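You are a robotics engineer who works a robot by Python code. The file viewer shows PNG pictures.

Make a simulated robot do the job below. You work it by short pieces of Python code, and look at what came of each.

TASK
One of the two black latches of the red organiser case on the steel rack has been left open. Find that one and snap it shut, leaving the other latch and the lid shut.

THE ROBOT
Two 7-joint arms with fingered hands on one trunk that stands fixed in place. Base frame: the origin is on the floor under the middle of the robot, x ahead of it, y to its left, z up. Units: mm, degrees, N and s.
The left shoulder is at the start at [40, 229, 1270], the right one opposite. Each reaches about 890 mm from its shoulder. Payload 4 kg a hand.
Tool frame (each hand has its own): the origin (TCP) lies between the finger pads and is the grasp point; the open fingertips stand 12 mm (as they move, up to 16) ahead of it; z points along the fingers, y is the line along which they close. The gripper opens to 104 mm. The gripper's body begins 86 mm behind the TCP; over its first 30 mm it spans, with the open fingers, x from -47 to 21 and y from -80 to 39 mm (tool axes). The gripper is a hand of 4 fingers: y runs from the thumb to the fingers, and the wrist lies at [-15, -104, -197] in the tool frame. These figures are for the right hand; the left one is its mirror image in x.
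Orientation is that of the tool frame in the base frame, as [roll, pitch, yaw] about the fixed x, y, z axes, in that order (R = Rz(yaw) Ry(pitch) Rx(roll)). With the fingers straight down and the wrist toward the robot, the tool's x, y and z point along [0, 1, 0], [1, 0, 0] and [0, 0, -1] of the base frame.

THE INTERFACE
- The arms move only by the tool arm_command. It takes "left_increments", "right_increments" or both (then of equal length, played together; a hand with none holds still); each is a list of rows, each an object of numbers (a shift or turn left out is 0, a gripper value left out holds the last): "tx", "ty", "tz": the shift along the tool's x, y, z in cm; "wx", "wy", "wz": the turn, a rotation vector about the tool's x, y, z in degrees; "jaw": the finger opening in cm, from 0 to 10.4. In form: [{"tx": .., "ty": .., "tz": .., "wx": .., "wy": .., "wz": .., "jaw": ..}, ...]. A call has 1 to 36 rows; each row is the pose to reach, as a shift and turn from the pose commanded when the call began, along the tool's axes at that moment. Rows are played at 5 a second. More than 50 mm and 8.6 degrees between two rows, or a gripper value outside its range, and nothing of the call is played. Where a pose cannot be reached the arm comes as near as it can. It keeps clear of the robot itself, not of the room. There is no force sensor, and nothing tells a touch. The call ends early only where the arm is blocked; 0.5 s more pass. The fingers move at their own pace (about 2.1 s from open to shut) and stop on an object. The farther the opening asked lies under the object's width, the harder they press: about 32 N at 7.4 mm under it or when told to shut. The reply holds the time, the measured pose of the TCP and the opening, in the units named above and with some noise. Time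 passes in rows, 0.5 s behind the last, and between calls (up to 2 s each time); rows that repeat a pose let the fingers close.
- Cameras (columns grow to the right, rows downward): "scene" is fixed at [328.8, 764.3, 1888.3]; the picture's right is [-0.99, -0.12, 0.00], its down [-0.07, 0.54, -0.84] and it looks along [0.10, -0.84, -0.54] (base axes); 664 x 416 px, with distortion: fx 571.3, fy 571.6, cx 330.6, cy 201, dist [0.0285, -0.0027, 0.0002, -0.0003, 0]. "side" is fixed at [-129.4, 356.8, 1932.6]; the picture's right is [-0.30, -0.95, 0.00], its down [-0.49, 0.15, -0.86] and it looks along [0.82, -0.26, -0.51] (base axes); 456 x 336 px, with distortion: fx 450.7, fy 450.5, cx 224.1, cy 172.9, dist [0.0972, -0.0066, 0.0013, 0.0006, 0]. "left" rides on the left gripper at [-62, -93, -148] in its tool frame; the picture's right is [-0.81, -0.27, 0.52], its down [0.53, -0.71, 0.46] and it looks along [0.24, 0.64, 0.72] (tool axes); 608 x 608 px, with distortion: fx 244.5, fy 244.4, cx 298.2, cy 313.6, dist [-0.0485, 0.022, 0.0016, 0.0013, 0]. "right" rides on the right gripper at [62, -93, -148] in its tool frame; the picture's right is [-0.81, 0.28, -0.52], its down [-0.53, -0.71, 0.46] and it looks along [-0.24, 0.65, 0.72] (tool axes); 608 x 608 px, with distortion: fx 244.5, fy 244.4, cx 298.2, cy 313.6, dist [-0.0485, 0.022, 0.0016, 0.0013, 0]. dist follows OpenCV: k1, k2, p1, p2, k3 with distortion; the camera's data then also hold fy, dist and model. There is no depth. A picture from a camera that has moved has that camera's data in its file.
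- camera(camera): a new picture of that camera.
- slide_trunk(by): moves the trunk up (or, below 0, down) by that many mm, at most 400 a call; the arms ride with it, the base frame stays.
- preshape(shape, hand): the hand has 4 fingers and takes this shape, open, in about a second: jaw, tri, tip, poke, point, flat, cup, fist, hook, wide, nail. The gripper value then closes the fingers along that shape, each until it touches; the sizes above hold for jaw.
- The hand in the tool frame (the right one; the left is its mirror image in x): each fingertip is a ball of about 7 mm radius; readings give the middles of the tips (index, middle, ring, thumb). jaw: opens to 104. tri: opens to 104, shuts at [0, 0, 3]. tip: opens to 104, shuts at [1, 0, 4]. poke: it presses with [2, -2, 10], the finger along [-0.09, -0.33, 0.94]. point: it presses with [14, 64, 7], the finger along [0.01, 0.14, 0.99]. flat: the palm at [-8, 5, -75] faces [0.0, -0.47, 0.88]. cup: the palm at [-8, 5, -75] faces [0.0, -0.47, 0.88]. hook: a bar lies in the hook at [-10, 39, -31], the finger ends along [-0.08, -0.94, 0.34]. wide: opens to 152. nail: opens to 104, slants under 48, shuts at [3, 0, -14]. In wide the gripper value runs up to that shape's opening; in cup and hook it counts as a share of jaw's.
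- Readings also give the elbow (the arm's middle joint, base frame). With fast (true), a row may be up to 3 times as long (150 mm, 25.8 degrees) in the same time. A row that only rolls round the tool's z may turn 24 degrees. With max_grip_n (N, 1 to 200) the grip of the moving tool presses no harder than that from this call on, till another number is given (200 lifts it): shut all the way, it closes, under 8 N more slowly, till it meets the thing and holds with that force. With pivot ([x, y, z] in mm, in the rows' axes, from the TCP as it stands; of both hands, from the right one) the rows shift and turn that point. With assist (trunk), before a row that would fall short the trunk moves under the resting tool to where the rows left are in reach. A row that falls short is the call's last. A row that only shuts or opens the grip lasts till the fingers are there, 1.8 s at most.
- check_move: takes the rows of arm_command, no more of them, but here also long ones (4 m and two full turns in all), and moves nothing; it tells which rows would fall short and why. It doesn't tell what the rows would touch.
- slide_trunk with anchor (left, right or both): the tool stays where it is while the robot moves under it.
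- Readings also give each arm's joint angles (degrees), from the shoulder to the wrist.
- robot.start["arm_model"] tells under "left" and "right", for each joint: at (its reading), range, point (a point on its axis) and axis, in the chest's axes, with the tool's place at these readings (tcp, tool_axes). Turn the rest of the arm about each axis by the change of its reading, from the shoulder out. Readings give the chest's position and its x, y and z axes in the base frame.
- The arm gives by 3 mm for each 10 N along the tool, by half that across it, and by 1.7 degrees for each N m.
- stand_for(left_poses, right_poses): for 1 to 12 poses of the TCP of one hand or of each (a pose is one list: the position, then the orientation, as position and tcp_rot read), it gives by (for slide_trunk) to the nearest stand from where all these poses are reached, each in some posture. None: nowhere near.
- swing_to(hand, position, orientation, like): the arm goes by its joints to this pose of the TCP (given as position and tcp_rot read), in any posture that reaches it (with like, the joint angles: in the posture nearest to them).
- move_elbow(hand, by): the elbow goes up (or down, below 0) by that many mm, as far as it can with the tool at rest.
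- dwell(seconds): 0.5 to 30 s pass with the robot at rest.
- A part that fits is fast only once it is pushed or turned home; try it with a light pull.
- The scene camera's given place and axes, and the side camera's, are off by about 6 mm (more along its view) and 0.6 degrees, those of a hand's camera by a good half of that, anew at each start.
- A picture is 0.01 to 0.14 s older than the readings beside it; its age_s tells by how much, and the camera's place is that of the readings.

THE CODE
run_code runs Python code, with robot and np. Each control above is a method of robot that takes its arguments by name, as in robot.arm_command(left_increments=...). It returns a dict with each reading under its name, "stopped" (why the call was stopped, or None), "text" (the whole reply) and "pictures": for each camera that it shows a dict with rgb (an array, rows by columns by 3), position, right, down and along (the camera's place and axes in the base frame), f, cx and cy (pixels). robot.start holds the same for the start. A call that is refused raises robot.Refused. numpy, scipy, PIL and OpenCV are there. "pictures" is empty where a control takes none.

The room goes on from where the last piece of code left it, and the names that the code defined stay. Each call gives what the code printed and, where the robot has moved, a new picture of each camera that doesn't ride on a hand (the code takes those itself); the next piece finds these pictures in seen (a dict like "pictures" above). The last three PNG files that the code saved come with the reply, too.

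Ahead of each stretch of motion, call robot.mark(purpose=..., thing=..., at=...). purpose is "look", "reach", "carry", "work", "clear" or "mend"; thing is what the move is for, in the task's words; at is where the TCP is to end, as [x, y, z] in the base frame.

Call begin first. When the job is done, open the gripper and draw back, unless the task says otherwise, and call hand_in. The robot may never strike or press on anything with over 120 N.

Request:
begin()

```text
The code runs in /workdir/runs/start0.
clock: 0.0
left_position: [265.5, 367.0, 1589.5]
left_tcp_rot: [-179.8, 0.1, 89.9]
left_gripper_width: 103.7
left_shape: jaw
left_fingertips: [[-6.0, 57.8, 3.4], [10.9, 59.1, 3.7], [27.9, 59.8, 0.2], [0.1, -59.2, 2.5]]
left_joint angles: [19.2, 136.2, 38.2, 78.6, 132.0, -106.8, 18.3]
left_elbow: [-22.0, 454.3, 1526.7]
right_position: [453.3, 35.3, 1540.5]
right_tcp_rot: [-180.0, -0.1, 89.7]
right_gripper_width: 103.6
right_shape: jaw
right_fingertips: [[5.4, 58.0, 2.5], [-11.4, 59.7, 3.5], [-28.0, 58.4, 0.0], [-0.5, -59.1, 1.7]]
right_joint angles: [147.9, 3.7, -88.1, 58.8, -74.2, 103.0, -122.7]
right_elbow: [226.2, -222.2, 1564.6]
trunk travel left (down, up): [-475.0, 32.0]
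chest position: [15.9, 0.2, 1270.9]
chest axes: [[0.9999, -0.0004, -0.0132], [0.0004, 1.0, 0.0], [0.0132, 0.0, 0.9999]]
at 0 s; pictures: scene, side
```

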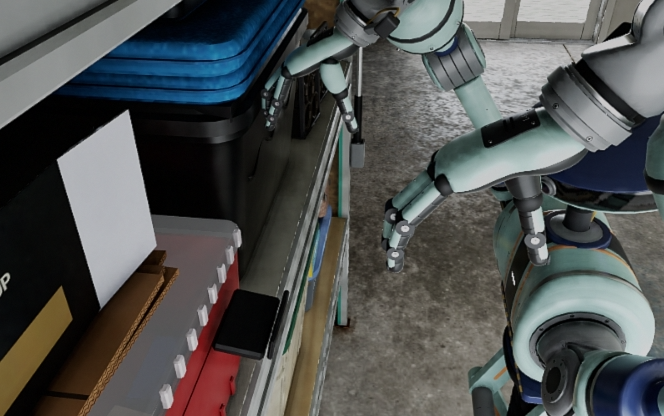

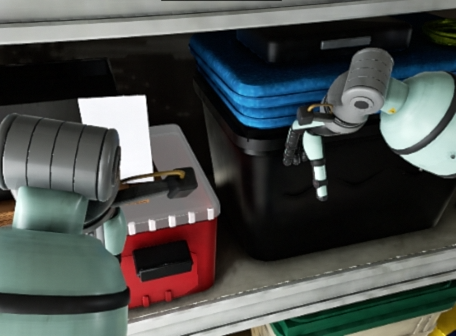

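```python
from PIL import Image
import json
print(robot.start.keys())
print(robot.start['arm_model'])
pics={}
for c in ['scene','side','left','right']:
    r=robot.camera(camera=c)
    p=r['pictures'][c]; pics[c]=p
    print(c,{k:v for k,v in p.items() if k!='rgb'})
    Image.fromarray(p['rgb']).save(f'{c}0.png')
def big(c,box,s,name,src=None):
    im=Image.fromarray((src or pics)[c]['rgb']).crop(box); im=im.resize((im.width*s,im.height*s),Image.BICUBIC); im.save(name)
big('scene',(130,190,340,416),5,'a.png')
big('left',(0,0,608,608),2,'b.png')
big('side',(90,170,250,330),6,'c.png')
```

```text
dict_keys(['stopped', 'text', 'clock', 'left_position', 'left_tcp_rot', 'left_gripper_width', 'left_shape', 'left_fingertips', 'left_joint angles', 'left_elbow', 'right_position', 'right_tcp_rot', 'right_gripper_width', 'right_shape', 'right_fingertips', 'right_joint angles', 'right_elbow', 'trunk travel left (down, up)', 'chest position', 'chest axes', 'pictures', 'arm_model'])
{'left': {'at': [19.19, 136.22, 38.21, 78.64, 131.98, -106.78, 18.3], 'range': [[-66.0, 170.0], [-23.0, 147.0], [-147.0, 147.0], [2.0, 144.0], [-164.0, 164.0], [-115.0, 115.0], [-172.0, 172.0]], 'point': [[23.2, 157.9, 0.7], [23.2, 228.9, 0.7], [-2.3, 300.4, 70.9], [-43.6, 453.6, 254.9], [-0.8, 446.5, 351.0], [113.5, 381.8, 520.7], [147.6, 381.8, 477.6]], 'axis': [[0.0, -1.0, 0.0], [0.94, 0.0, 0.3411], [0.2463, -0.6918, -0.6788], [0.7669, 0.5673, -0.3], [-0.5325, 0.3017, -0.7908], [-0.2467, -0.9491, -0.1959], [-0.6214, -0.0002, 0.7835]], 'slides': [False, False, False, False, False, False, False], 'tcp': [222.8, 366.8, 326.1], 'tool_axes': [[0.0007, 1.0, 0.0009], [0.9997, -0.0008, 0.0248], [0.0248, 0.0009, -0.9997]]}, 'right': {'at': [147.94, 3.69, -88.12, 58.76, -74.2, 103.0, -122.72], 'range': [[-66.0,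 170.0], [-23.0, 147.0], [-147.0, 147.0], [2.0, 144.0], [-164.0, 164.0], [-115.0, 115.0], [-172.0, 172.0]], 'point': [[23.2, -158.0, 0.7], [23.2, -228.9, 0.7], [76.8, -235.6, 88.8], [202.0, -220.8, 296.7], [243.0, -155.5, 368.6], [301.6, 20.3, 476.7], [335.9, 20.2, 433.6]], 'axis': [[0.0, -1.0, 0.0], [0.8545, 0.0, -0.5195], [0.5184, -0.0644, 0.8527], [-0.8551, -0.0328, 0.5174], [0.2735, 0.8193, 0.5039], [-0.6567, 0.5418, -0.5246], [0.6233, -0.0018, -0.782]], 'slides': [False, False, False, False, False, False, False], 'tcp': [411.4, 34.9, 282.3], 'tool_axes': [[0.0023, 1.0, -0.0004], [0.9996, -0.0023, 0.0271], [0.0271, -0.0005, -0.9996]]}}
scene {'position': array([ 328.8,  764.3, 1888.3]), 'right': array([-0.9923, -0.1236,  0.    ]), 'down': array([-0.0667,  0.5356, -0.8418]), 'along': array([ 0.1041, -0.8353, -0.5398]), 'f': 571.3, 'cx': 330.6, 'cy': 201.0, 'fy': 571.6, 'dist': array([ 0.0285, -0.0027,  0.0002, -0.0003,  0.    ]), 'model': 'radial', 'age_s': 0.085}
side {'position': array([-129.4,  356.8, 1932.6]), 'right': array([-0.2983, -0.9545,  0.    ]), 'down': array([-0.4898,  0.1531, -0.8583]), 'along': array([ 0.8192, -0.256 , -0.5132]), 'f': 450.7, 'cx': 224.1, 'cy': 172.9, 'fy': 450.5, 'dist': array([ 0.0972, -0.0066,  0.0013,  0.0006,  0.    ]), 'model': 'radial', 'age_s': 0.049}
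left {'position': array([ 173.4,  304.4, 1737. ]), 'right': array([-0.2774, -0.8093, -0.5177]), 'down': array([-0.713 ,  0.5346, -0.4538]), 'along': array([ 0.644 ,  0.2432, -0.7253]), 'f': 244.5, 'cx': 298.2, 'cy': 313.6, 'fy': 244.4, 'dist': array([-0.0485,  0.022 ,  0.0016,  0.0013,  0.    ]), 'model': 'radial', 'age_s': 0.015}
right {'position': array([ 361.4,   98.6, 1686.8]), 'right': array([ 0.2723, -0.8109,  0.5179]), 'down': array([-0.7141, -0.531 , -0.4562]), 'along': array([ 0.6449, -0.2456, -0.7237]), 'f': 244.5, 'cx': 298.2, 'cy': 313.6, 'fy': 244.4, 'dist': array([-0.0485,  0.022 ,  0.0016,  0.0013,  0.    ]), 'model': 'radial', 'age_s': 0.015}
at 0 s; pictures: a.png, b.png, c.png
```

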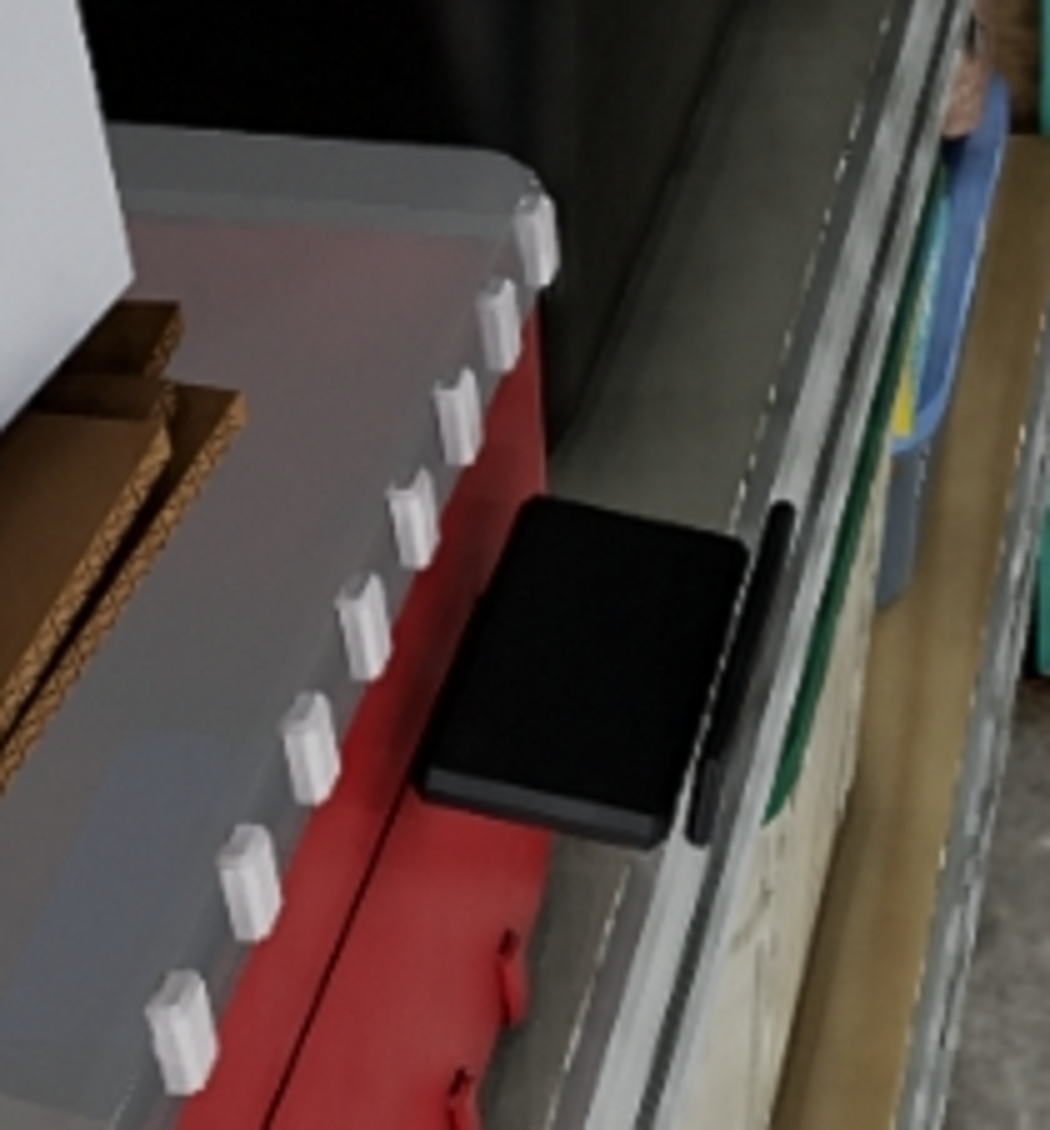

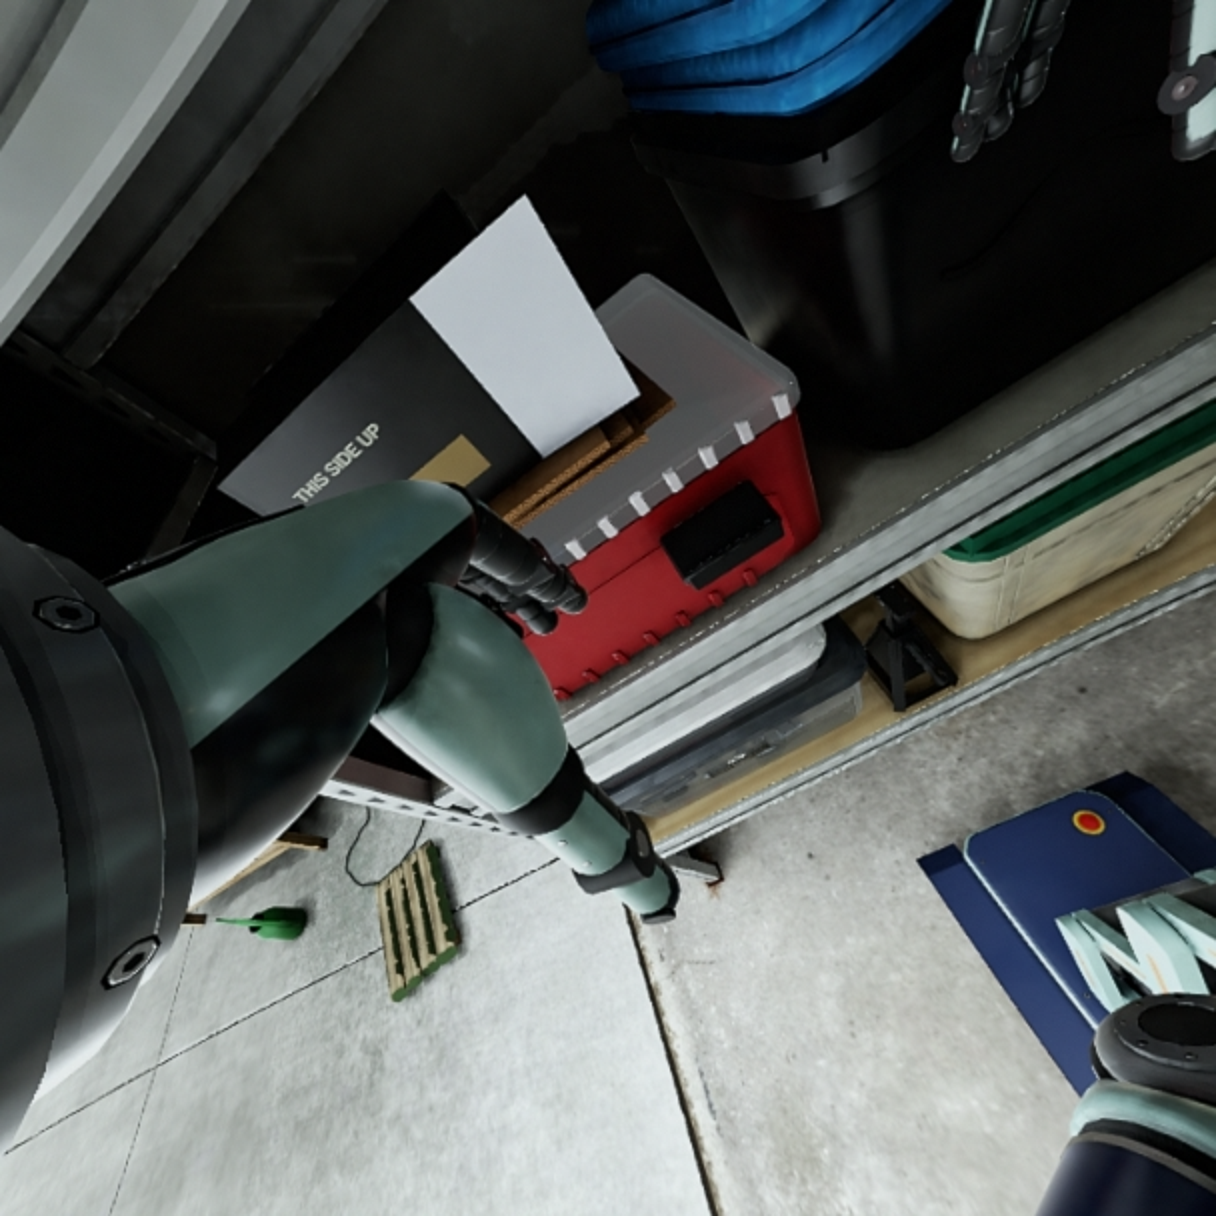

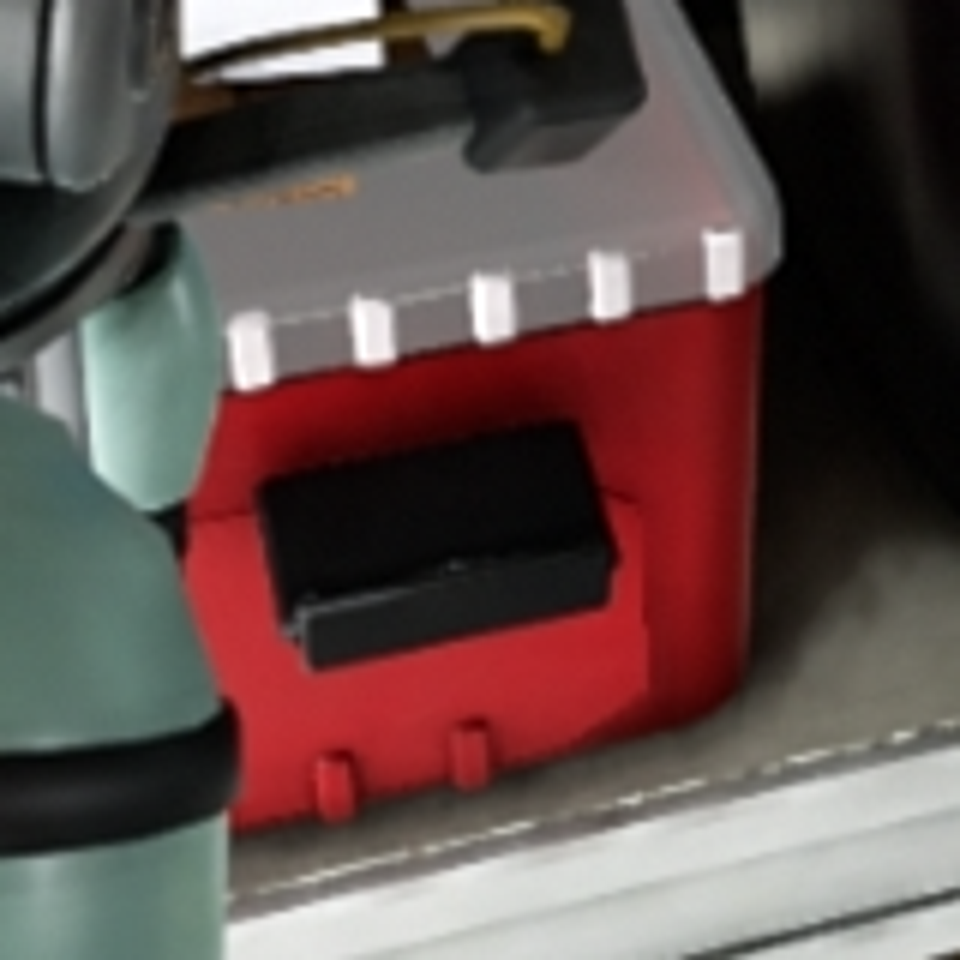

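```python
def big(c,box,s,name,src=None,g=1.0):
    a=(src or pics)[c]['rgb'].astype(float)/255
    a=(a**g*255).astype(np.uint8)
    im=Image.fromarray(a).crop(box); im=im.resize((im.width*s,im.height*s),Image.BICUBIC); im.save(name)
big('right',(0,0,608,608),2,'a.png',g=0.7)
big('left',(300,200,430,330),8,'b.png',g=0.5)
big('scene',(190,270,310,390),8,'c.png',g=0.45)
```

```text
at 0 s; pictures: a.png, b.png, c.png
```

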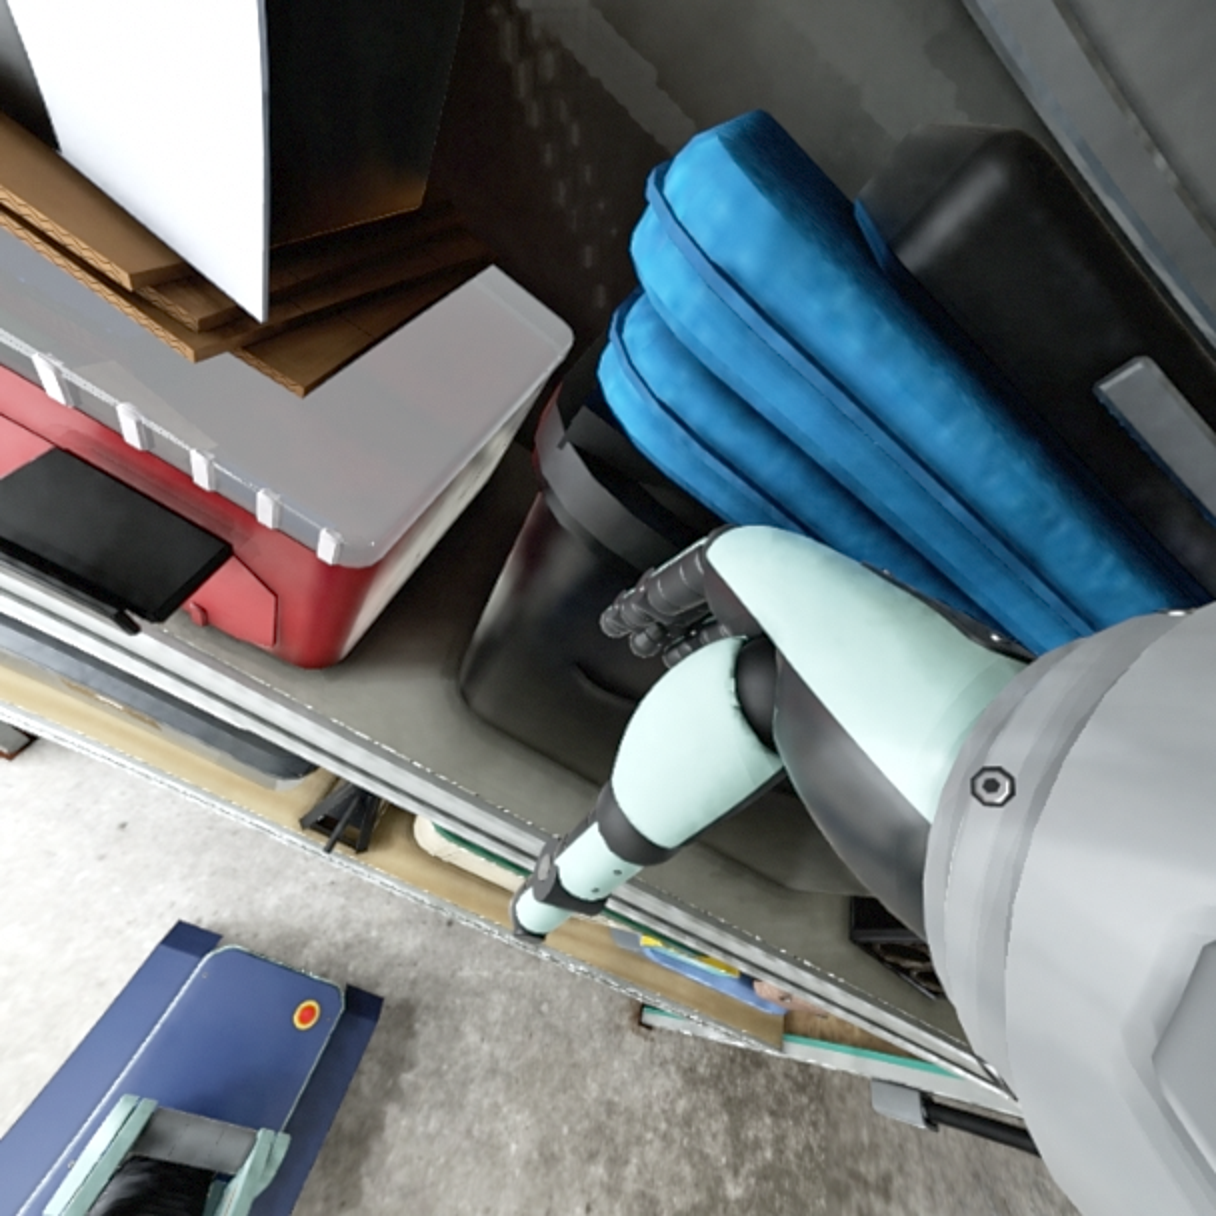

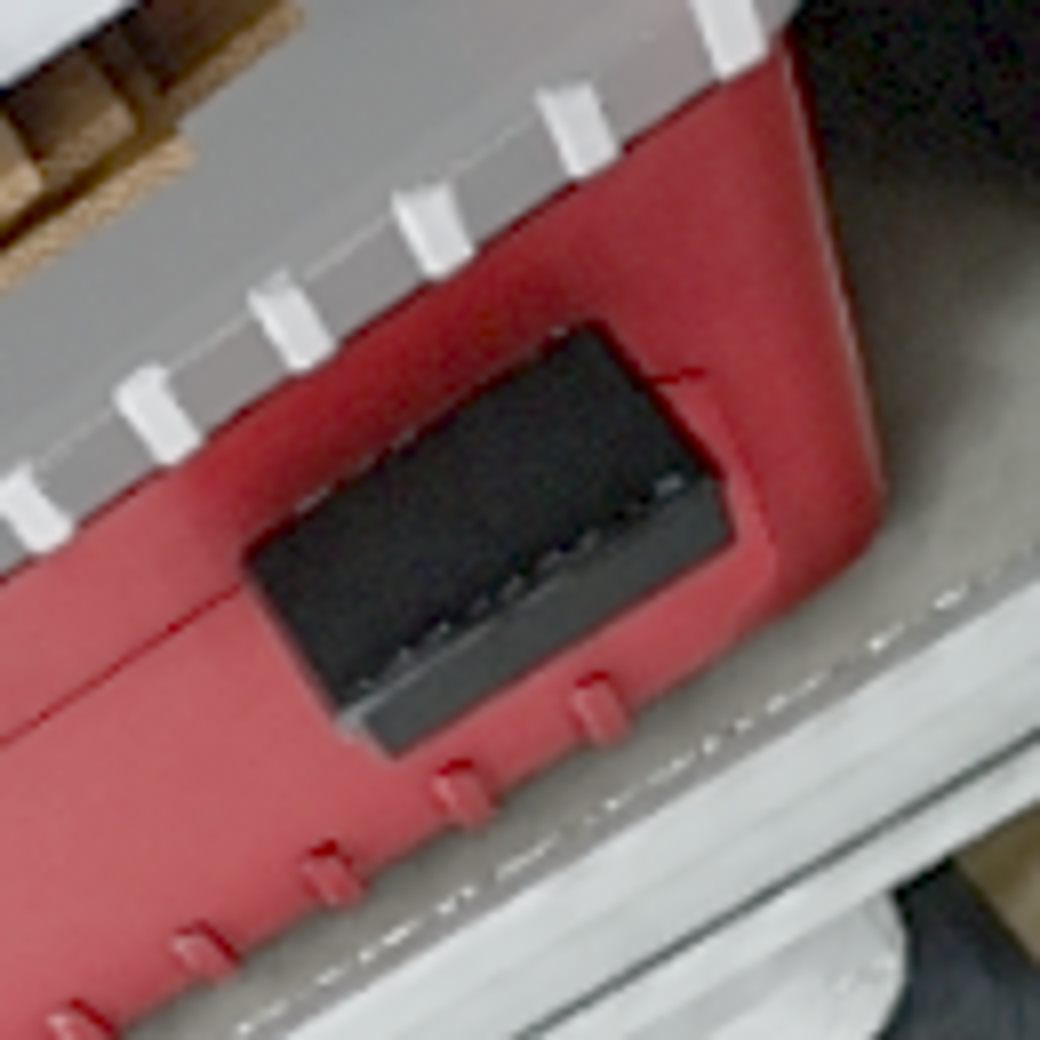

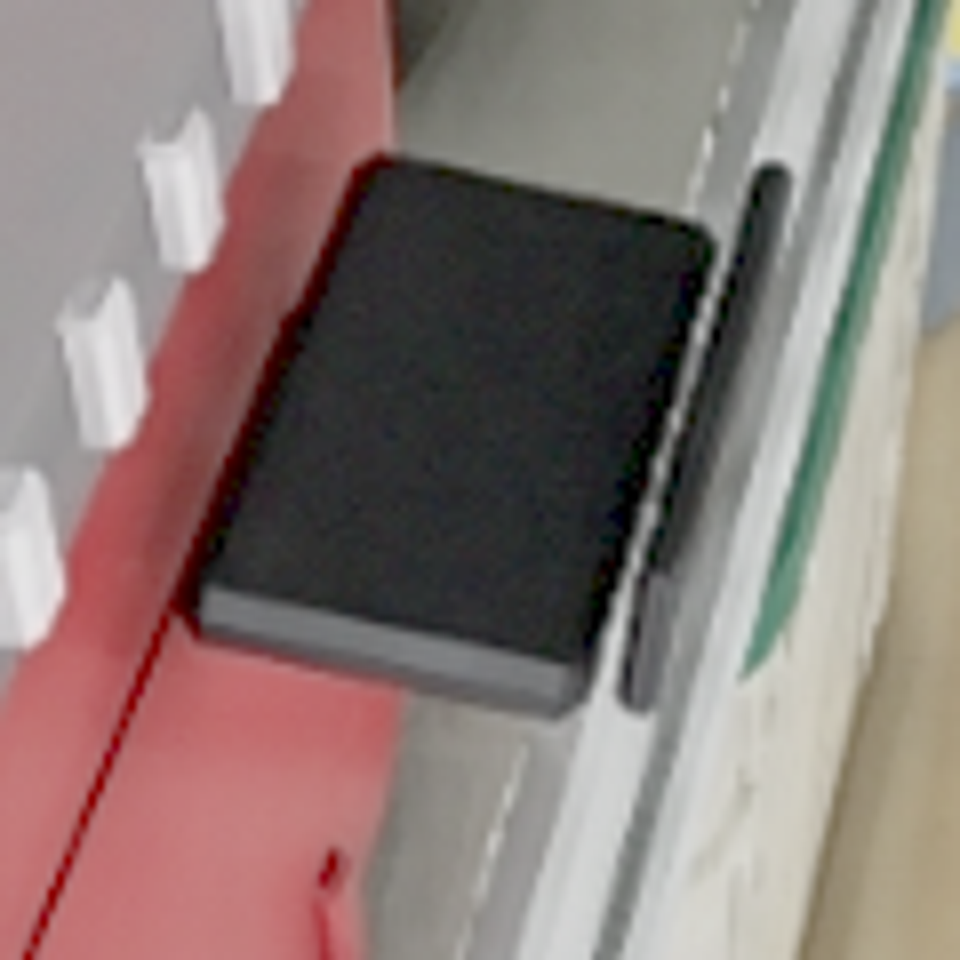

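```python
import cv2
from scipy.optimize import least_squares
from scipy.spatial.transform import Rotation as Rot
np.set_printoptions(precision=1,suppress=True,linewidth=150)
def K(p): return np.array([[p['f'],0,p['cx']],[0,p['fy'],p['cy']],[0,0,1.]])
def Rm(p):
    M=np.array([p['right'],p['down'],p['along']]); u,s,v=np.linalg.svd(M); return u@v
def proj(p,X):
    X=np.atleast_2d(np.array(X,float)); c=(X-p['position'])@Rm(p).T
    uv,_=cv2.projectPoints(c,np.zeros(3),np.zeros(3),K(p),np.array(p['dist'])); return uv.reshape(-1,2)
def ray(p,uv):
    n=cv2.undistortPoints(np.array([[uv]],float),K(p),np.array(p['dist'])).ravel()
    d=Rm(p).T@np.array([n[0],n[1],1]); return d/np.linalg.norm(d)
def tri(obs,src=None):
    src=src or pics
    A=np.zeros((3,3));b=np.zeros(3)
    for c,uv in obs.items():
        d=ray(src[c],uv);M=np.eye(3)-np.outer(d,d);A+=M;b+=M@src[c]['position']
    X=np.linalg.solve(A,b)
    return X,{c:(proj(src[c],X)[0]-uv).round(1).tolist() for c,uv in obs.items()}
def px(o,s,u,v): return np.array([o[0]+u/s-.5,o[1]+v/s-.5])
S=lambda u,v:px((190,270),8,u,v); L=lambda u,v:px((300,200),8,u,v); D=lambda u,v:px((90,170),6,u,v); R_=lambda u,v:px((0,0),2,u,v); S5=lambda u,v:px((130,190),5,u,v)
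pts={
'plate root right top':dict(scene=S(372,155),left=L(595,318),side=D(573,420),right=R_(232,546)),
'plate root left top':dict(scene=S(203,585),left=L(243,555),side=D(257,487),right=R_(55,447)),
'plate end right top':dict(scene=S(718,232),side=D(615,545),right=R_(158,620)),
'plate end left top':dict(scene=S(585,662),left=L(338,715),side=D(288,620)),
'lip right top':dict(scene=S(775,168),left=L(718,482),side=D(607,552),right=R_(122,613)),
'lip left top':dict(scene=S(655,578),left=L(362,715),side=D(303,607)),
'lip left bot':dict(scene=S(640,710),left=L(393,757),side=D(312,670)),
'lip right bot':dict(left=L(735,540),side=D(610,602),right=R_(137,632)),
'rib1':dict(scene=S5(537,240),left=px((0,0),2,783,405),side=D(723,264),right=R_(329,545)),
'rib2':dict(scene=S5(499,325),left=L(578,130),side=D(611,286),right=R_(268,508)),
'rib3':dict(scene=S5(458,416),left=L(433,228),side=D(493,308),right=R_(203,468)),
'rib4':dict(scene=S5(413,518),left=L(292,322),side=D(375,331),right=R_(133,425)),
'rib5':dict(scene=S5(364,626),left=L(160,415),side=D(251,352),right=R_(55,380)),
'rib6':dict(scene=S5(311,748),left=L(30,510)),
'rib8':dict(scene=S5(182,1032),left=px((0,0),2,575,550)),
'foot rib2':dict(scene=S5(511,975),left=L(462,793),side=D(336,785)),
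}
P={}
for k,o in pts.items():
    X,e=tri(o);P[k]=X;print(k,X,e)
```

```text
plate root right top [ 517.5  228.6 1399.9] {'scene': [-0.2, -0.4], 'left': [0.4, 2.5], 'side': [0.9, -1.3], 'right': [0.3, -1.5]}
plate root left top [ 516.4  323.8 1400.7] {'scene': [-0.3, 1.2], 'left': [1.2, 2.4], 'side': [1.6, -2.1], 'right': [-0.8, -3.0]}
plate end right top [ 463.   228.7 1390.1] {'scene': [-1.1, -0.6], 'side': [1.1, 1.2], 'right': [-1.6, -1.6]}
plate end left top [ 462.1  325.  1396.3] {'scene': [-1.1, -0.6], 'left': [0.8, 2.3], 'side': [0.2, -1.9]}
lip right top [ 451.6  233.3 1406.2] {'scene': [-0.7, 0.9], 'left': [0.5, 1.9], 'side': [1.2, -2.3], 'right': [-1.2, -0.3]}
lip left top [ 451.5  320.3 1408. ] {'scene': [-0.3, 0.3], 'left': [-0.0, 1.3], 'side': [0.8, -1.3]}
lip left bot [ 455.9  320.2 1381.6] {'scene': [-0.9, -0.3], 'left': [0.7, 2.1], 'side': [0.3, -1.8]}
lip right bot [ 456.4  233.2 1380.8] {'left': [0.6, 1.9], 'side': [0.6, -1.3], 'right': [0.5, -1.3]}
rib1 [ 525.2  177.6 1442.7] {'scene': [0.5, -0.1], 'left': [-0.0, 2.8], 'side': [1.0, -1.4], 'right': [0.8, -1.8]}
rib2 [ 525.7  213.5 1441.8] {'scene': [0.4, 0.2], 'left': [0.8, 2.3], 'side': [0.7, -1.4], 'right': [0.5, -2.1]}
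rib3 [ 526.1  249.6 1441.8] {'scene': [0.2, 0.3], 'left': [0.9, 2.5], 'side': [0.9, -1.6], 'right': [0.3, -2.5]}
rib4 [ 526.6  285.4 1441.5] {'scene': [-0.1, -0.0], 'left': [1.4, 2.8], 'side': [0.7, -1.8], 'right': [0.2, -2.7]}
rib5 [ 526.9  321.  1441.3] {'scene': [-0.2, 0.2], 'left': [1.4, 2.8], 'side': [1.1, -1.5], 'right': [-0.3, -4.1]}
rib6 [ 527.1  357.9 1445.1] {'scene': [-1.2, -2.0], 'left': [0.2, 1.3]}
rib8 [ 545.2  404.8 1421.8] {'scene': [-5.6, -9.1], 'left': [0.7, 5.2]}
foot rib2 [ 502.9  310.3 1300. ] {'scene': [5.3, 9.6], 'left': [0.7, -0.4], 'side': [1.8, -7.0]}
at 0 s; pictures: none, as the robot has not moved
```

```python
use=[k for k in pts if k not in('rib8','foot rib2')]
cams=['scene','side','left','right']
sig={'scene':(6,.6),'side':(6,.6),'left':(3.5,.4),'right':(3.5,.4)}
def adj(p,d):
    q=dict(p); q['position']=p['position']+d[:3]; M=Rm(p)@Rot.from_rotvec(np.radians(d[3:])).as_matrix().T
    q['right'],q['down'],q['along']=M; return q
def res(v):
    r=[];cs={}
    for i,c in enumerate(cams):
        d=v[6*i:6*i+6];cs[c]=adj(pics[c],d);r+=list(d[:3]/sig[c][0]*1.5)+list(d[3:]/sig[c][1]*1.5)
    for j,k in enumerate(use):
        X=v[24+3*j:27+3*j]
        for c,uv in pts[k].items(): r+=list((proj(cs[c],X)[0]-uv)/(0.4 if 'rib' in k else 0.9))
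    return np.array(r)
v0=np.r_[np.zeros(24),np.concatenate([P[k] for k in use])]
s=least_squares(res,v0); v=s.x
cal={c:v[6*i:6*i+6] for i,c in enumerate(cams)}
pa={c:adj(pics[c],cal[c]) for c in cams}
for c in cams: print(c,cal[c].round(2).tolist())
for j,k in enumerate(use): print(k,*tri(pts[k],pa))
def onplane(p,uv,ax,val):
    d=ray(p,uv);t=(val-p['position'][ax])/d[ax];return p['position']+t*d
def line2(c1,a,b,c2,e,f):
    n1=np.cross(ray(pa[c1],a),ray(pa[c1],b));n2=np.cross(ray(pa[c2],e),ray(pa[c2],f))
    d=np.cross(n1,n2);d/=np.linalg.norm(d)
    X=np.linalg.solve(np.array([n1,n2,[0,1,0]]),[n1@pa[c1]['position'],n2@pa[c2]['position'],276]);return X,d.round(3).tolist()
print('shelf edge',line2('scene',S5(885,20),S5(560,1090),'side',D(240,897),D(950,724)))
print('seam',line2('scene',S(170,615),S(30,950),'left',L(235,590),L(5,742)))
big('side',(0,0,456,336),3,'a.png',g=0.6)
big('scene',(0,0,664,416),2,'b.png',g=0.6)
big('right',(0,160,200,360),6,'c.png',g=0.55)
```

```text
scene [0.82, -0.08, -2.39, 0.06, -0.12, -0.0]
side [-0.66, 0.06, 1.18, 0.1, -0.12, -0.09]
left [0.51, 1.07, -3.68, -0.03, 0.29, 0.27]
right [-0.56, -1.07, 4.1, 0.25, -0.07, -0.12]
plate root right top [ 519.   230.1 1398.2] {'scene': [-0.2, -0.4], 'left': [-0.3, 0.1], 'side': [0.1, 0.1], 'right': [0.0, 0.3]}
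plate root left top [ 517.2  325.7 1400.1] {'scene': [0.1, 1.0], 'left': [0.0, 0.1], 'side': [0.6, -0.6], 'right': [-0.6, -0.3]}
plate end right top [ 464.7  230.  1390. ] {'scene': [-1.2, -1.7], 'side': [0.3, 1.8], 'right': [-0.8, -1.1]}
plate end left top [ 462.9  326.  1394.4] {'scene': [-0.3, -0.5], 'left': [0.2, 0.3], 'side': [-0.2, 0.0]}
lip right top [ 452.6  234.9 1404.8] {'scene': [-0.2, 0.8], 'left': [-0.3, -0.3], 'side': [0.2, -0.7], 'right': [-0.9, 1.3]}
lip left top [ 452.2  321.3 1406.1] {'scene': [0.5, 0.4], 'left': [-0.7, -0.8], 'side': [0.3, 0.6]}
lip left bot [ 456.6  321.3 1379.7] {'scene': [-0.1, -0.2], 'left': [0.0, 0.0], 'side': [-0.1, 0.1]}
lip right bot [ 456.5  234.8 1380.3] {'left': [-0.0, -0.3], 'side': [-0.2, 0.1], 'right': [-0.0, 0.3]}
rib1 [ 527.3  178.5 1440.4] {'scene': [0.2, -0.1], 'left': [-0.4, 0.2], 'side': [0.2, 0.1], 'right': [0.2, 0.0]}
rib2 [ 527.4  214.8 1440. ] {'scene': [0.1, 0.2], 'left': [0.1, -0.3], 'side': [-0.2, 0.1], 'right': [0.1, 0.0]}
rib3 [ 527.5  251.1 1440.5] {'scene': [0.1, 0.2], 'left': [0.1, -0.1], 'side': [-0.1, -0.1], 'right': [-0.0, 0.0]}
rib4 [ 527.8  287.1 1440.5] {'scene': [-0.1, -0.2], 'left': [0.3, 0.3], 'side': [-0.3, -0.3], 'right': [0.1, 0.2]}
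rib5 [ 527.8  322.8 1440.6] {'scene': [-0.0, -0.0], 'left': [0.2, 0.3], 'side': [0.1, -0.1], 'right': [-0.0, -0.6]}
rib6 [ 527.3  359.4 1441.1] {'scene': [-0.0, -0.0], 'left': [0.0, 0.0]}
shelf edge (array([ 510.2,  276. , 1241. ]), [0.001, 1.0, -0.002])
seam (array([ 527.9,  276. , 1380.4]), [-0.011, -1.0, -0.005])
at 0 s; pictures: a.png, b.png, c.png
```

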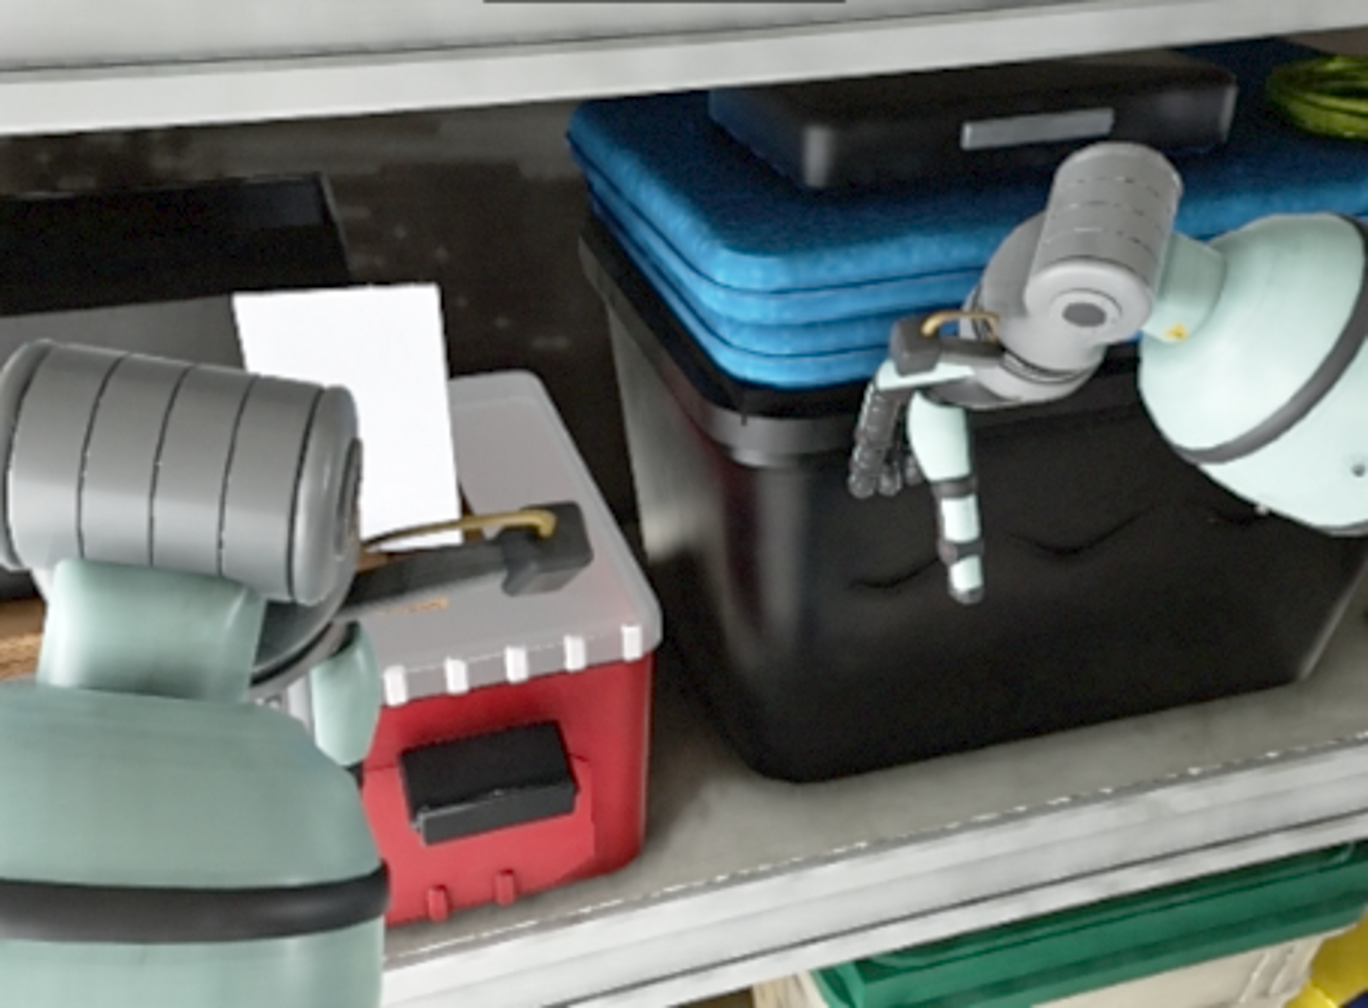

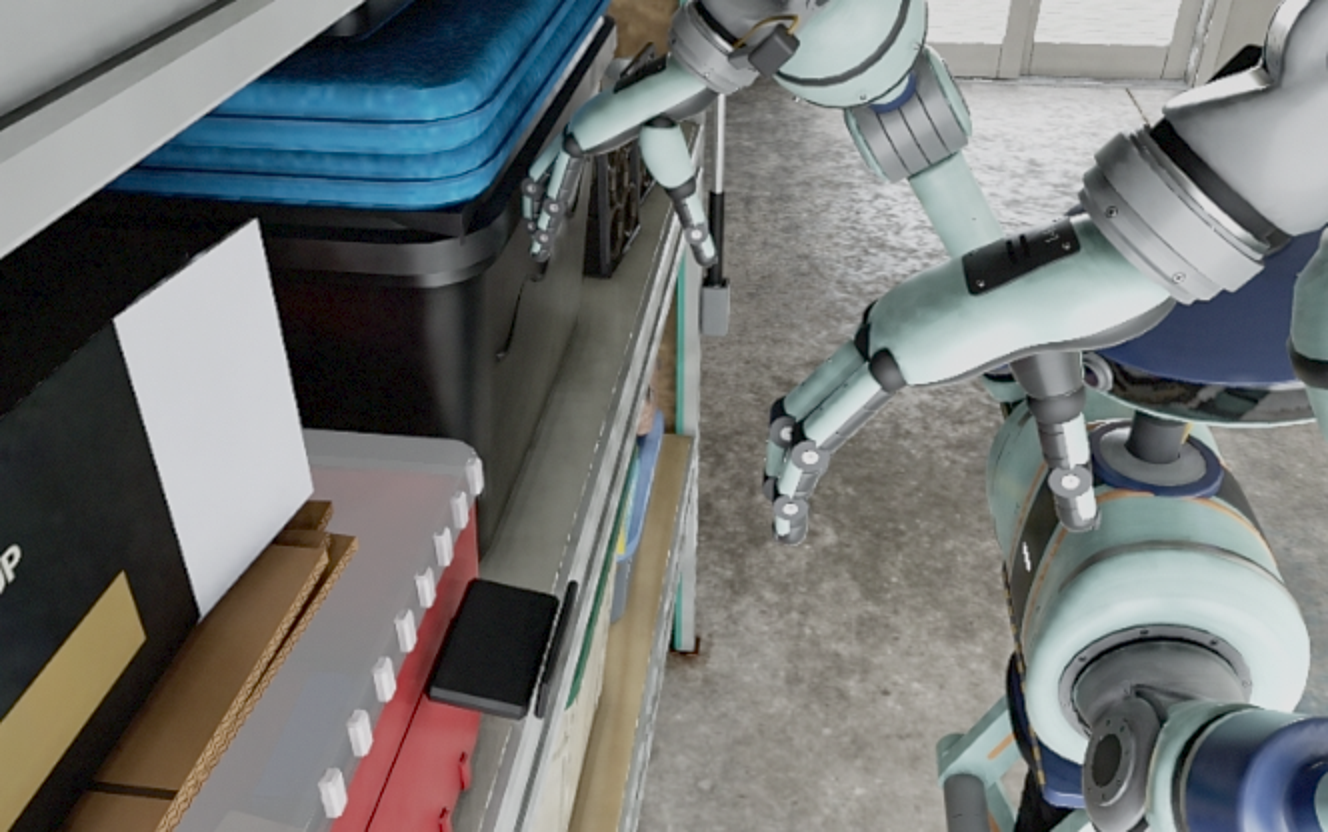

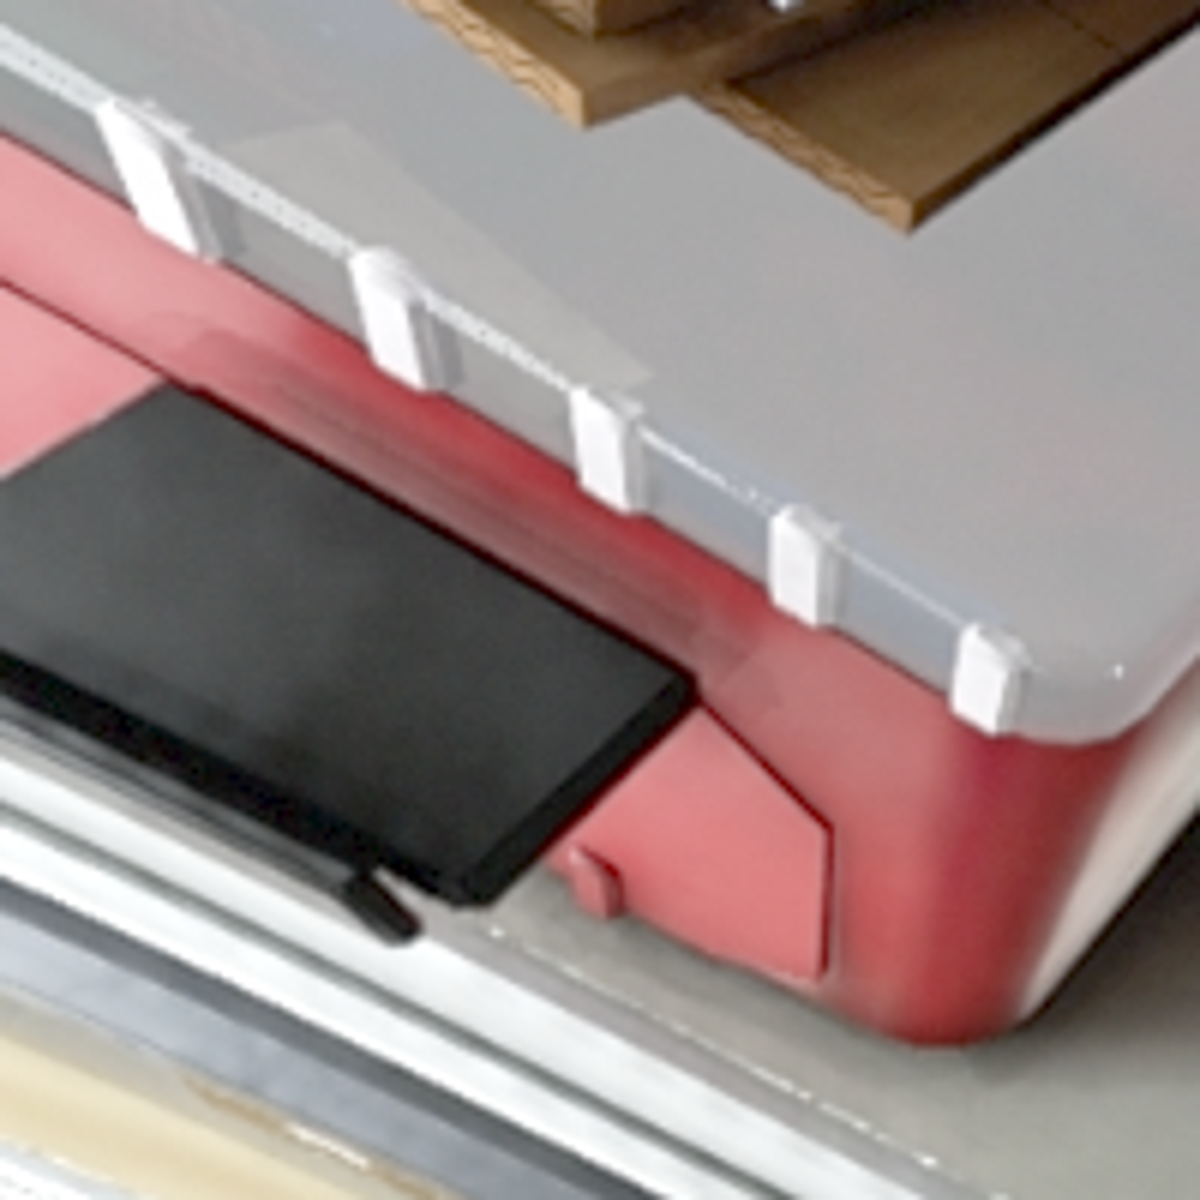

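```python
st=robot.start
def Rof(r,h): return Rot.from_euler('xyz',r[h+'_tcp_rot'],degrees=True)
def rows_for(poses,p0,R0,jaw=None):
    out=[]
    for p,R in poses:
        t=R0.inv().apply(np.array(p)-p0)/10; w=np.degrees((R0.inv()*R).as_rotvec())
        d=dict(tx=t[0],ty=t[1],tz=t[2],wx=w[0],wy=w[1],wz=w[2]); d={k:round(float(x),3) for k,x in d.items()}
        if jaw is not None:d['jaw']=jaw
        out.append(d)
    return out
Rf=Rot.from_matrix(np.array([[0,1,0],[0,0,1],[1,0,0]]).T)
def ori(yaw,up,roll=0): return Rot.from_euler('z',yaw,degrees=True)*Rot.from_euler('y',-up,degrees=True)*Rot.from_euler('x',roll,degrees=True)*Rf
chest=np.array(st['chest position']);CA=np.array(st['chest axes']).T
def fk(h,q):
    m=st['arm_model'][h];R=np.eye(3);t=np.zeros(3);ps=[]
    for i in range(7):
        a=np.array(m['axis'][i]);a=a/np.linalg.norm(a);p=np.array(m['point'][i]);ps.append(chest+CA@(R@p+t))
        Ri=Rot.from_rotvec(a*np.radians(q[i]-m['at'][i])).as_matrix()
        t=R@(p-Ri@p)+t;R=R@Ri
    return chest+CA@(R@np.array(m['tcp'])+t),Rot.from_matrix(CA@R@np.array(m['tool_axes']).T),ps
def ik(h,p,R,q0):
    rg=np.array(st['arm_model'][h]['range'])
    def f(q):
        a,b,_=fk(h,q);return np.r_[a-p,np.degrees((R.inv()*b).as_rotvec())*3,(q-q0)*0.05]
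    s=least_squares(f,np.clip(q0,rg[:,0]+3.1,rg[:,1]-3.1),bounds=(rg[:,0]+3,rg[:,1]-3));return s.x,np.linalg.norm(s.fun[:6])
from scipy.spatial.transform import Slerp
for h,yaws in(('right',(0,15,30)),('left',(0,-20,-35))):
  p0=np.array(st[h+'_position']);R0=Rof(st,h);tip=np.array([14 if h=='right' else -14,63,0.])
  print(h,fk(h,st[h+'_joint angles'])[0]-p0)
  for yaw in yaws:
    for up in (0,-10):
        R1=ori(yaw,up);p1=np.array([440,278,1355])-R1.apply(tip)
        sl=Slerp([0,1],Rot.concatenate([R0,R1]));q=np.array(st[h+'_joint angles']);em=0
        poses=[(p0+(p1-p0)*u,sl(u)) for u in np.linspace(0,1,16)[1:]]+[(np.array(t)-R1.apply(tip),R1) for t in([478,278,1365],[482,278,1410],[510,278,1438])]
        for p,R in poses:
            q,e=ik(h,p,R,q);em=max(em,e)
        print(h,yaw,up,q,'err',round(em,1),'elbow',fk(h,q)[2][3],'wrist',fk(h,q)[2][5])
        print('   ',robot.check_move(**{h+'_increments':rows_for(poses,p0,R0)})['text'][:400])
```

```text
right [-22.3  -0.3   6.9]
right 0 0 [ 131.4  -20.  -112.4   92.6 -161.    97.6  -61.5] err 73.9 elbow [ 282.3  -84.6 1470.5] wrist [ 298.7  195.8 1323.6]
    right hand would fall short: row 13, 14, 15, 16, 17, 18 (row 13: joint 2, 6 at its end (1 is at the shoulder); short by 19.0 mm and 5.0 degrees; the last pose is in reach with the trunk moved by -50.0 mm; with assist the robot looks for a place from which the rows are in reach)
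right fingertips at the last pose, as now bent (base frame): [[509.0, 269.0, 1433.0], [510.0, 252.0, 1434.0], [507.0, 235
right 0 -10 [ 127.3  -20.  -106.6   91.1 -161.    99.3  -67.4] err 55.7 elbow [ 293.9  -83.6 1454.7] wrist [ 284.6  209.3 1334. ]
    right hand would fall short: row 13, 14, 15, 16, 17, 18 (row 13: joint 2, 6 at its end (1 is at the shoulder); short by 8.0 mm and 2.0 degrees; the last pose is in reach with the trunk moved by -50.0 mm; with assist the robot looks for a place from which the rows are in reach)
right fingertips at the last pose, as now bent (base frame): [[509.0, 269.0, 1432.0], [510.0, 252.0, 1433.0], [506.0, 235.
right 15 0 [ 136.9  -20.  -118.2   95.4 -161.    90.3  -47.7] err 60.8 elbow [ 264.7  -85.8 1491.1] wrist [ 309.3  176.8 1319.3]
    right hand would fall short: row 14, 15, 16, 17, 18 (row 14: joint 2, 5 at its end (1 is at the shoulder); short by 16.0 mm and 4.0 degrees; another posture of the arm reaches the last pose; with assist the robot looks for a place from which the rows are in reach)
right fingertips at the last pose, as now bent (base frame): [[511.0, 270.0, 1433.0], [517.0, 254.0, 1434.0], [517.0, 236.0, 1434.0], [
right 15 -10 [ 134.6  -20.  -115.2   95.  -161.    91.1  -51.5] err 35.3 elbow [ 272.   -85.1 1482.9] wrist [ 299.2  185.2 1319.6]
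    right hand would fall short: row 15, 16 (row 15: joint 2, 5 at its end (1 is at the shoulder); short by 18.0 mm and 4.0 degrees; another posture of the arm reaches the last pose; with assist the robot looks for a place from which the rows are in reach)
right fingertips at the last pose, as now bent (base frame): [[511.0, 270.0, 1432.0], [516.0, 254.0, 1433.0], [517.0, 236.0, 1434.0], [492.0, 258.0
right 30 0 [ 143.2  -20.  -123.5   98.1 -161.    81.9  -33.5] err 61.9 elbow [ 241.4  -87.1 1513.5] wrist [ 319.3  156.1 1325.8]
    right hand would fall short: row 14, 15, 16, 17, 18 (row 14: joint 2, 5 at its end (1 is at the shoulder); short by 16.0 mm and 4.0 degrees; another posture of the arm reaches the last pose; with assist the robot looks for a place from which the rows are in reach)
right fingertips at the last pose, as now bent (base frame): [[513.0, 272.0, 1433.0], [522.0, 257.0, 1434.0], [528.0, 241.0, 1434.0], [
right 30 -10 [ 145.9  -20.  -124.9  100.1 -161.    78.   -31.3] err 33.7 elbow [ 230.3  -87.5 1522.5] wrist [ 317.   147.4 1328.2]
    right hand would fall short: row 15, 16, 17 (row 15: joint 2, 5 at its end (1 is at the shoulder); short by 16.0 mm and 4.0 degrees; another posture of the arm reaches the last pose; with assist the robot looks for a place from which the rows are in reach)
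right fingertips at the last pose, as now bent (base frame): [[512.0, 271.0, 1432.0], [522.0, 257.0, 1433.0], [527.0, 240.0, 1434.0], [497.0, 2
left [-22.5   0.1   4.6]
left 0 0 [ 31.7 -13.4  25.2 140.   35.3 -50.  -35.4] err 71.0 elbow [240.3 162.1 998.1] wrist [ 312.8  307.2 1270.5]
    left hand would fall short: row 9, 10, 11, 12, 13, 14, 15, 16, 17, 18 (row 9: joint 4 at its end (1 is at the shoulder); short by 24.0 mm and 6.0 degrees; another posture of the arm reaches the last pose; with assist the robot looks for a place from which the rows are in reach)
left fingertips at the last pose, as now bent (base frame): [[511.0, 287.0, 1433.0], [512.0, 304.0, 1434.0], [508.0, 321.
left 0 -10 [ 36.3  -5.3  24.  141.   28.5 -63.4 -22.2] err 74.0 elbow [ 265.2  209.7 1010.3] wrist [ 300.7  320.5 1305.2]
    left hand would fall short: row 9, 10, 11, 12, 13, 14, 15, 16, 17, 18 (row 9: joint 4 at its end (1 is at the shoulder); short by 12.0 mm and 3.0 degrees; the last pose is in reach with the trunk moved by -50.0 mm; with assist the robot looks for a place from which the rows are in reach)
left fingertips at the last pose, as now bent (base frame): [[510.0, 287.0, 1433.0], [511.0, 304.0, 1434.0], [5
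left -20 0 [ 27.4   9.8  24.3 131.3  61.5 -43.5 -23.9] err 33.6 elbow [219.  299.9 984.5] wrist [ 334.6  372.8 1270.5]
    left hand would fall short: row 9, 10, 11, 12, 13, 14, 15, 16, 17, 18 (row 9: joint 4 at its end (1 is at the shoulder); short by 3.0 mm and 1.0 degrees; another posture of the arm reaches the last pose; with assist the robot looks for a place from which the rows are in reach)
left fingertips at the last pose, as now bent (base frame): [[514.0, 285.0, 1433.0], [520.0, 301.0, 1434.0], [522.0, 318.0
left -20 -10 [ 30.3  16.8  24.6 134.4  54.6 -55.3  -9.7] err 31.0 elbow [ 227.8  341.  1003.9] wrist [ 310.1  381.8 1307.3]
    left hand would fall short: row 10, 11, 12, 13, 14, 15, 16, 17 (row 10: joint 4 at its end (1 is at the shoulder); short by 9.0 mm and 2.0 degrees; another posture of the arm reaches the last pose; with assist the robot looks for a place from which the rows are in reach)
left fingertips at the last pose, as now bent (base frame): [[513.0, 285.0, 1433.0], [520.0, 301.0, 1434.0], [522.0, 318.0, 1436
left -35 0 [ 28.9  16.4  25.2 121.8  86.4 -45.4 -32.3] err 7.2 elbow [221.4 338.6 998.5] wrist [ 365.2  415.  1270.5]
    every row is in reach
left fingertips at the last pose, as now bent (base frame): [[515.0, 283.0, 1433.0], [526.0, 297.0, 1434.0], [532.0, 313.0, 1436.0], [518.0, 289.0, 1316.0]]
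left -35 -10 [ 29.6  26.   24.4 123.6  81.1 -50.3 -18.9] err 1.7 elbow [ 213.7  391.5 1020.8] wrist [ 343.8  430.  1307.3]
    every row is in reach
left fingertips at the last pose, as now bent (base frame): [[514.0, 284.0, 1433.0], [525.0, 297.0, 1434.0], [532.0, 313.0, 1436.0], [501.0, 301.0, 1318.0]]
at 0 s; pictures: scene, side
```

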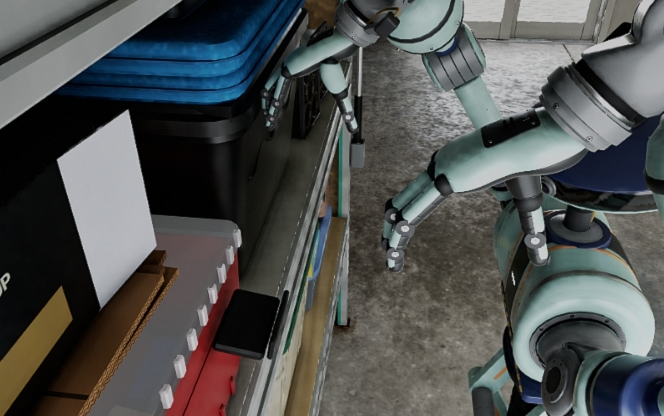

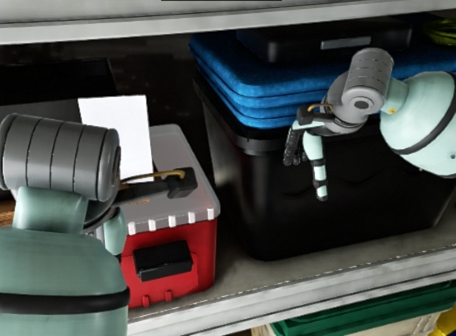

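```python
from PIL import ImageDraw
def tips(r,h): return np.array(r[h+'_position'])+Rof(r,h).apply(np.array(r[h+'_fingertips']))
def over(p,box,s,name,P=(),lines=(),g=0.6):
    a=((p['rgb']/255.)**g*255).astype(np.uint8)
    im=Image.fromarray(a).crop(box); im=im.resize((im.width*s,im.height*s),Image.BICUBIC);d=ImageDraw.Draw(im)
    f=lambda X:(proj(p,X)+.5-box[:2])*s
    for X in P:
        u,v=f(X)[0];d.ellipse([u-3,v-3,u+3,v+3],fill=(255,255,0))
    for l in lines: d.line([tuple(x) for x in f(l)],fill=(0,255,0),width=1)
    im.save(name)
T=np.r_[tips(st,'left'),tips(st,'right')];print(T)
wr=[np.array(st[h+'_position'])+Rof(st,h).apply([sx*15,-104,-197]) for h,sx in(('left',1),('right',-1))]
over(pa['scene'],(230,0,664,300),3,'a.png',list(T)+wr)
over(pa['side'],(0,30,456,260),3,'b.png',list(T)+wr)
over(pa['left'],(200,200,400,500),4,'c.png',T[:4])
r=robot.camera(camera='scene');print(r['text'])
```

```text
[[ 323.3  360.9 1585.9]
 [ 324.6  377.8 1585.6]
 [ 325.3  394.8 1589. ]
 [ 206.3  367.2 1587.2]
 [ 511.3   40.4 1538. ]
 [ 512.9   23.6 1537. ]
 [ 511.6    7.  1540.5]
 [ 394.2   35.1 1538.8]]
taken
at 0 s; pictures: a.png, b.png, c.png
```

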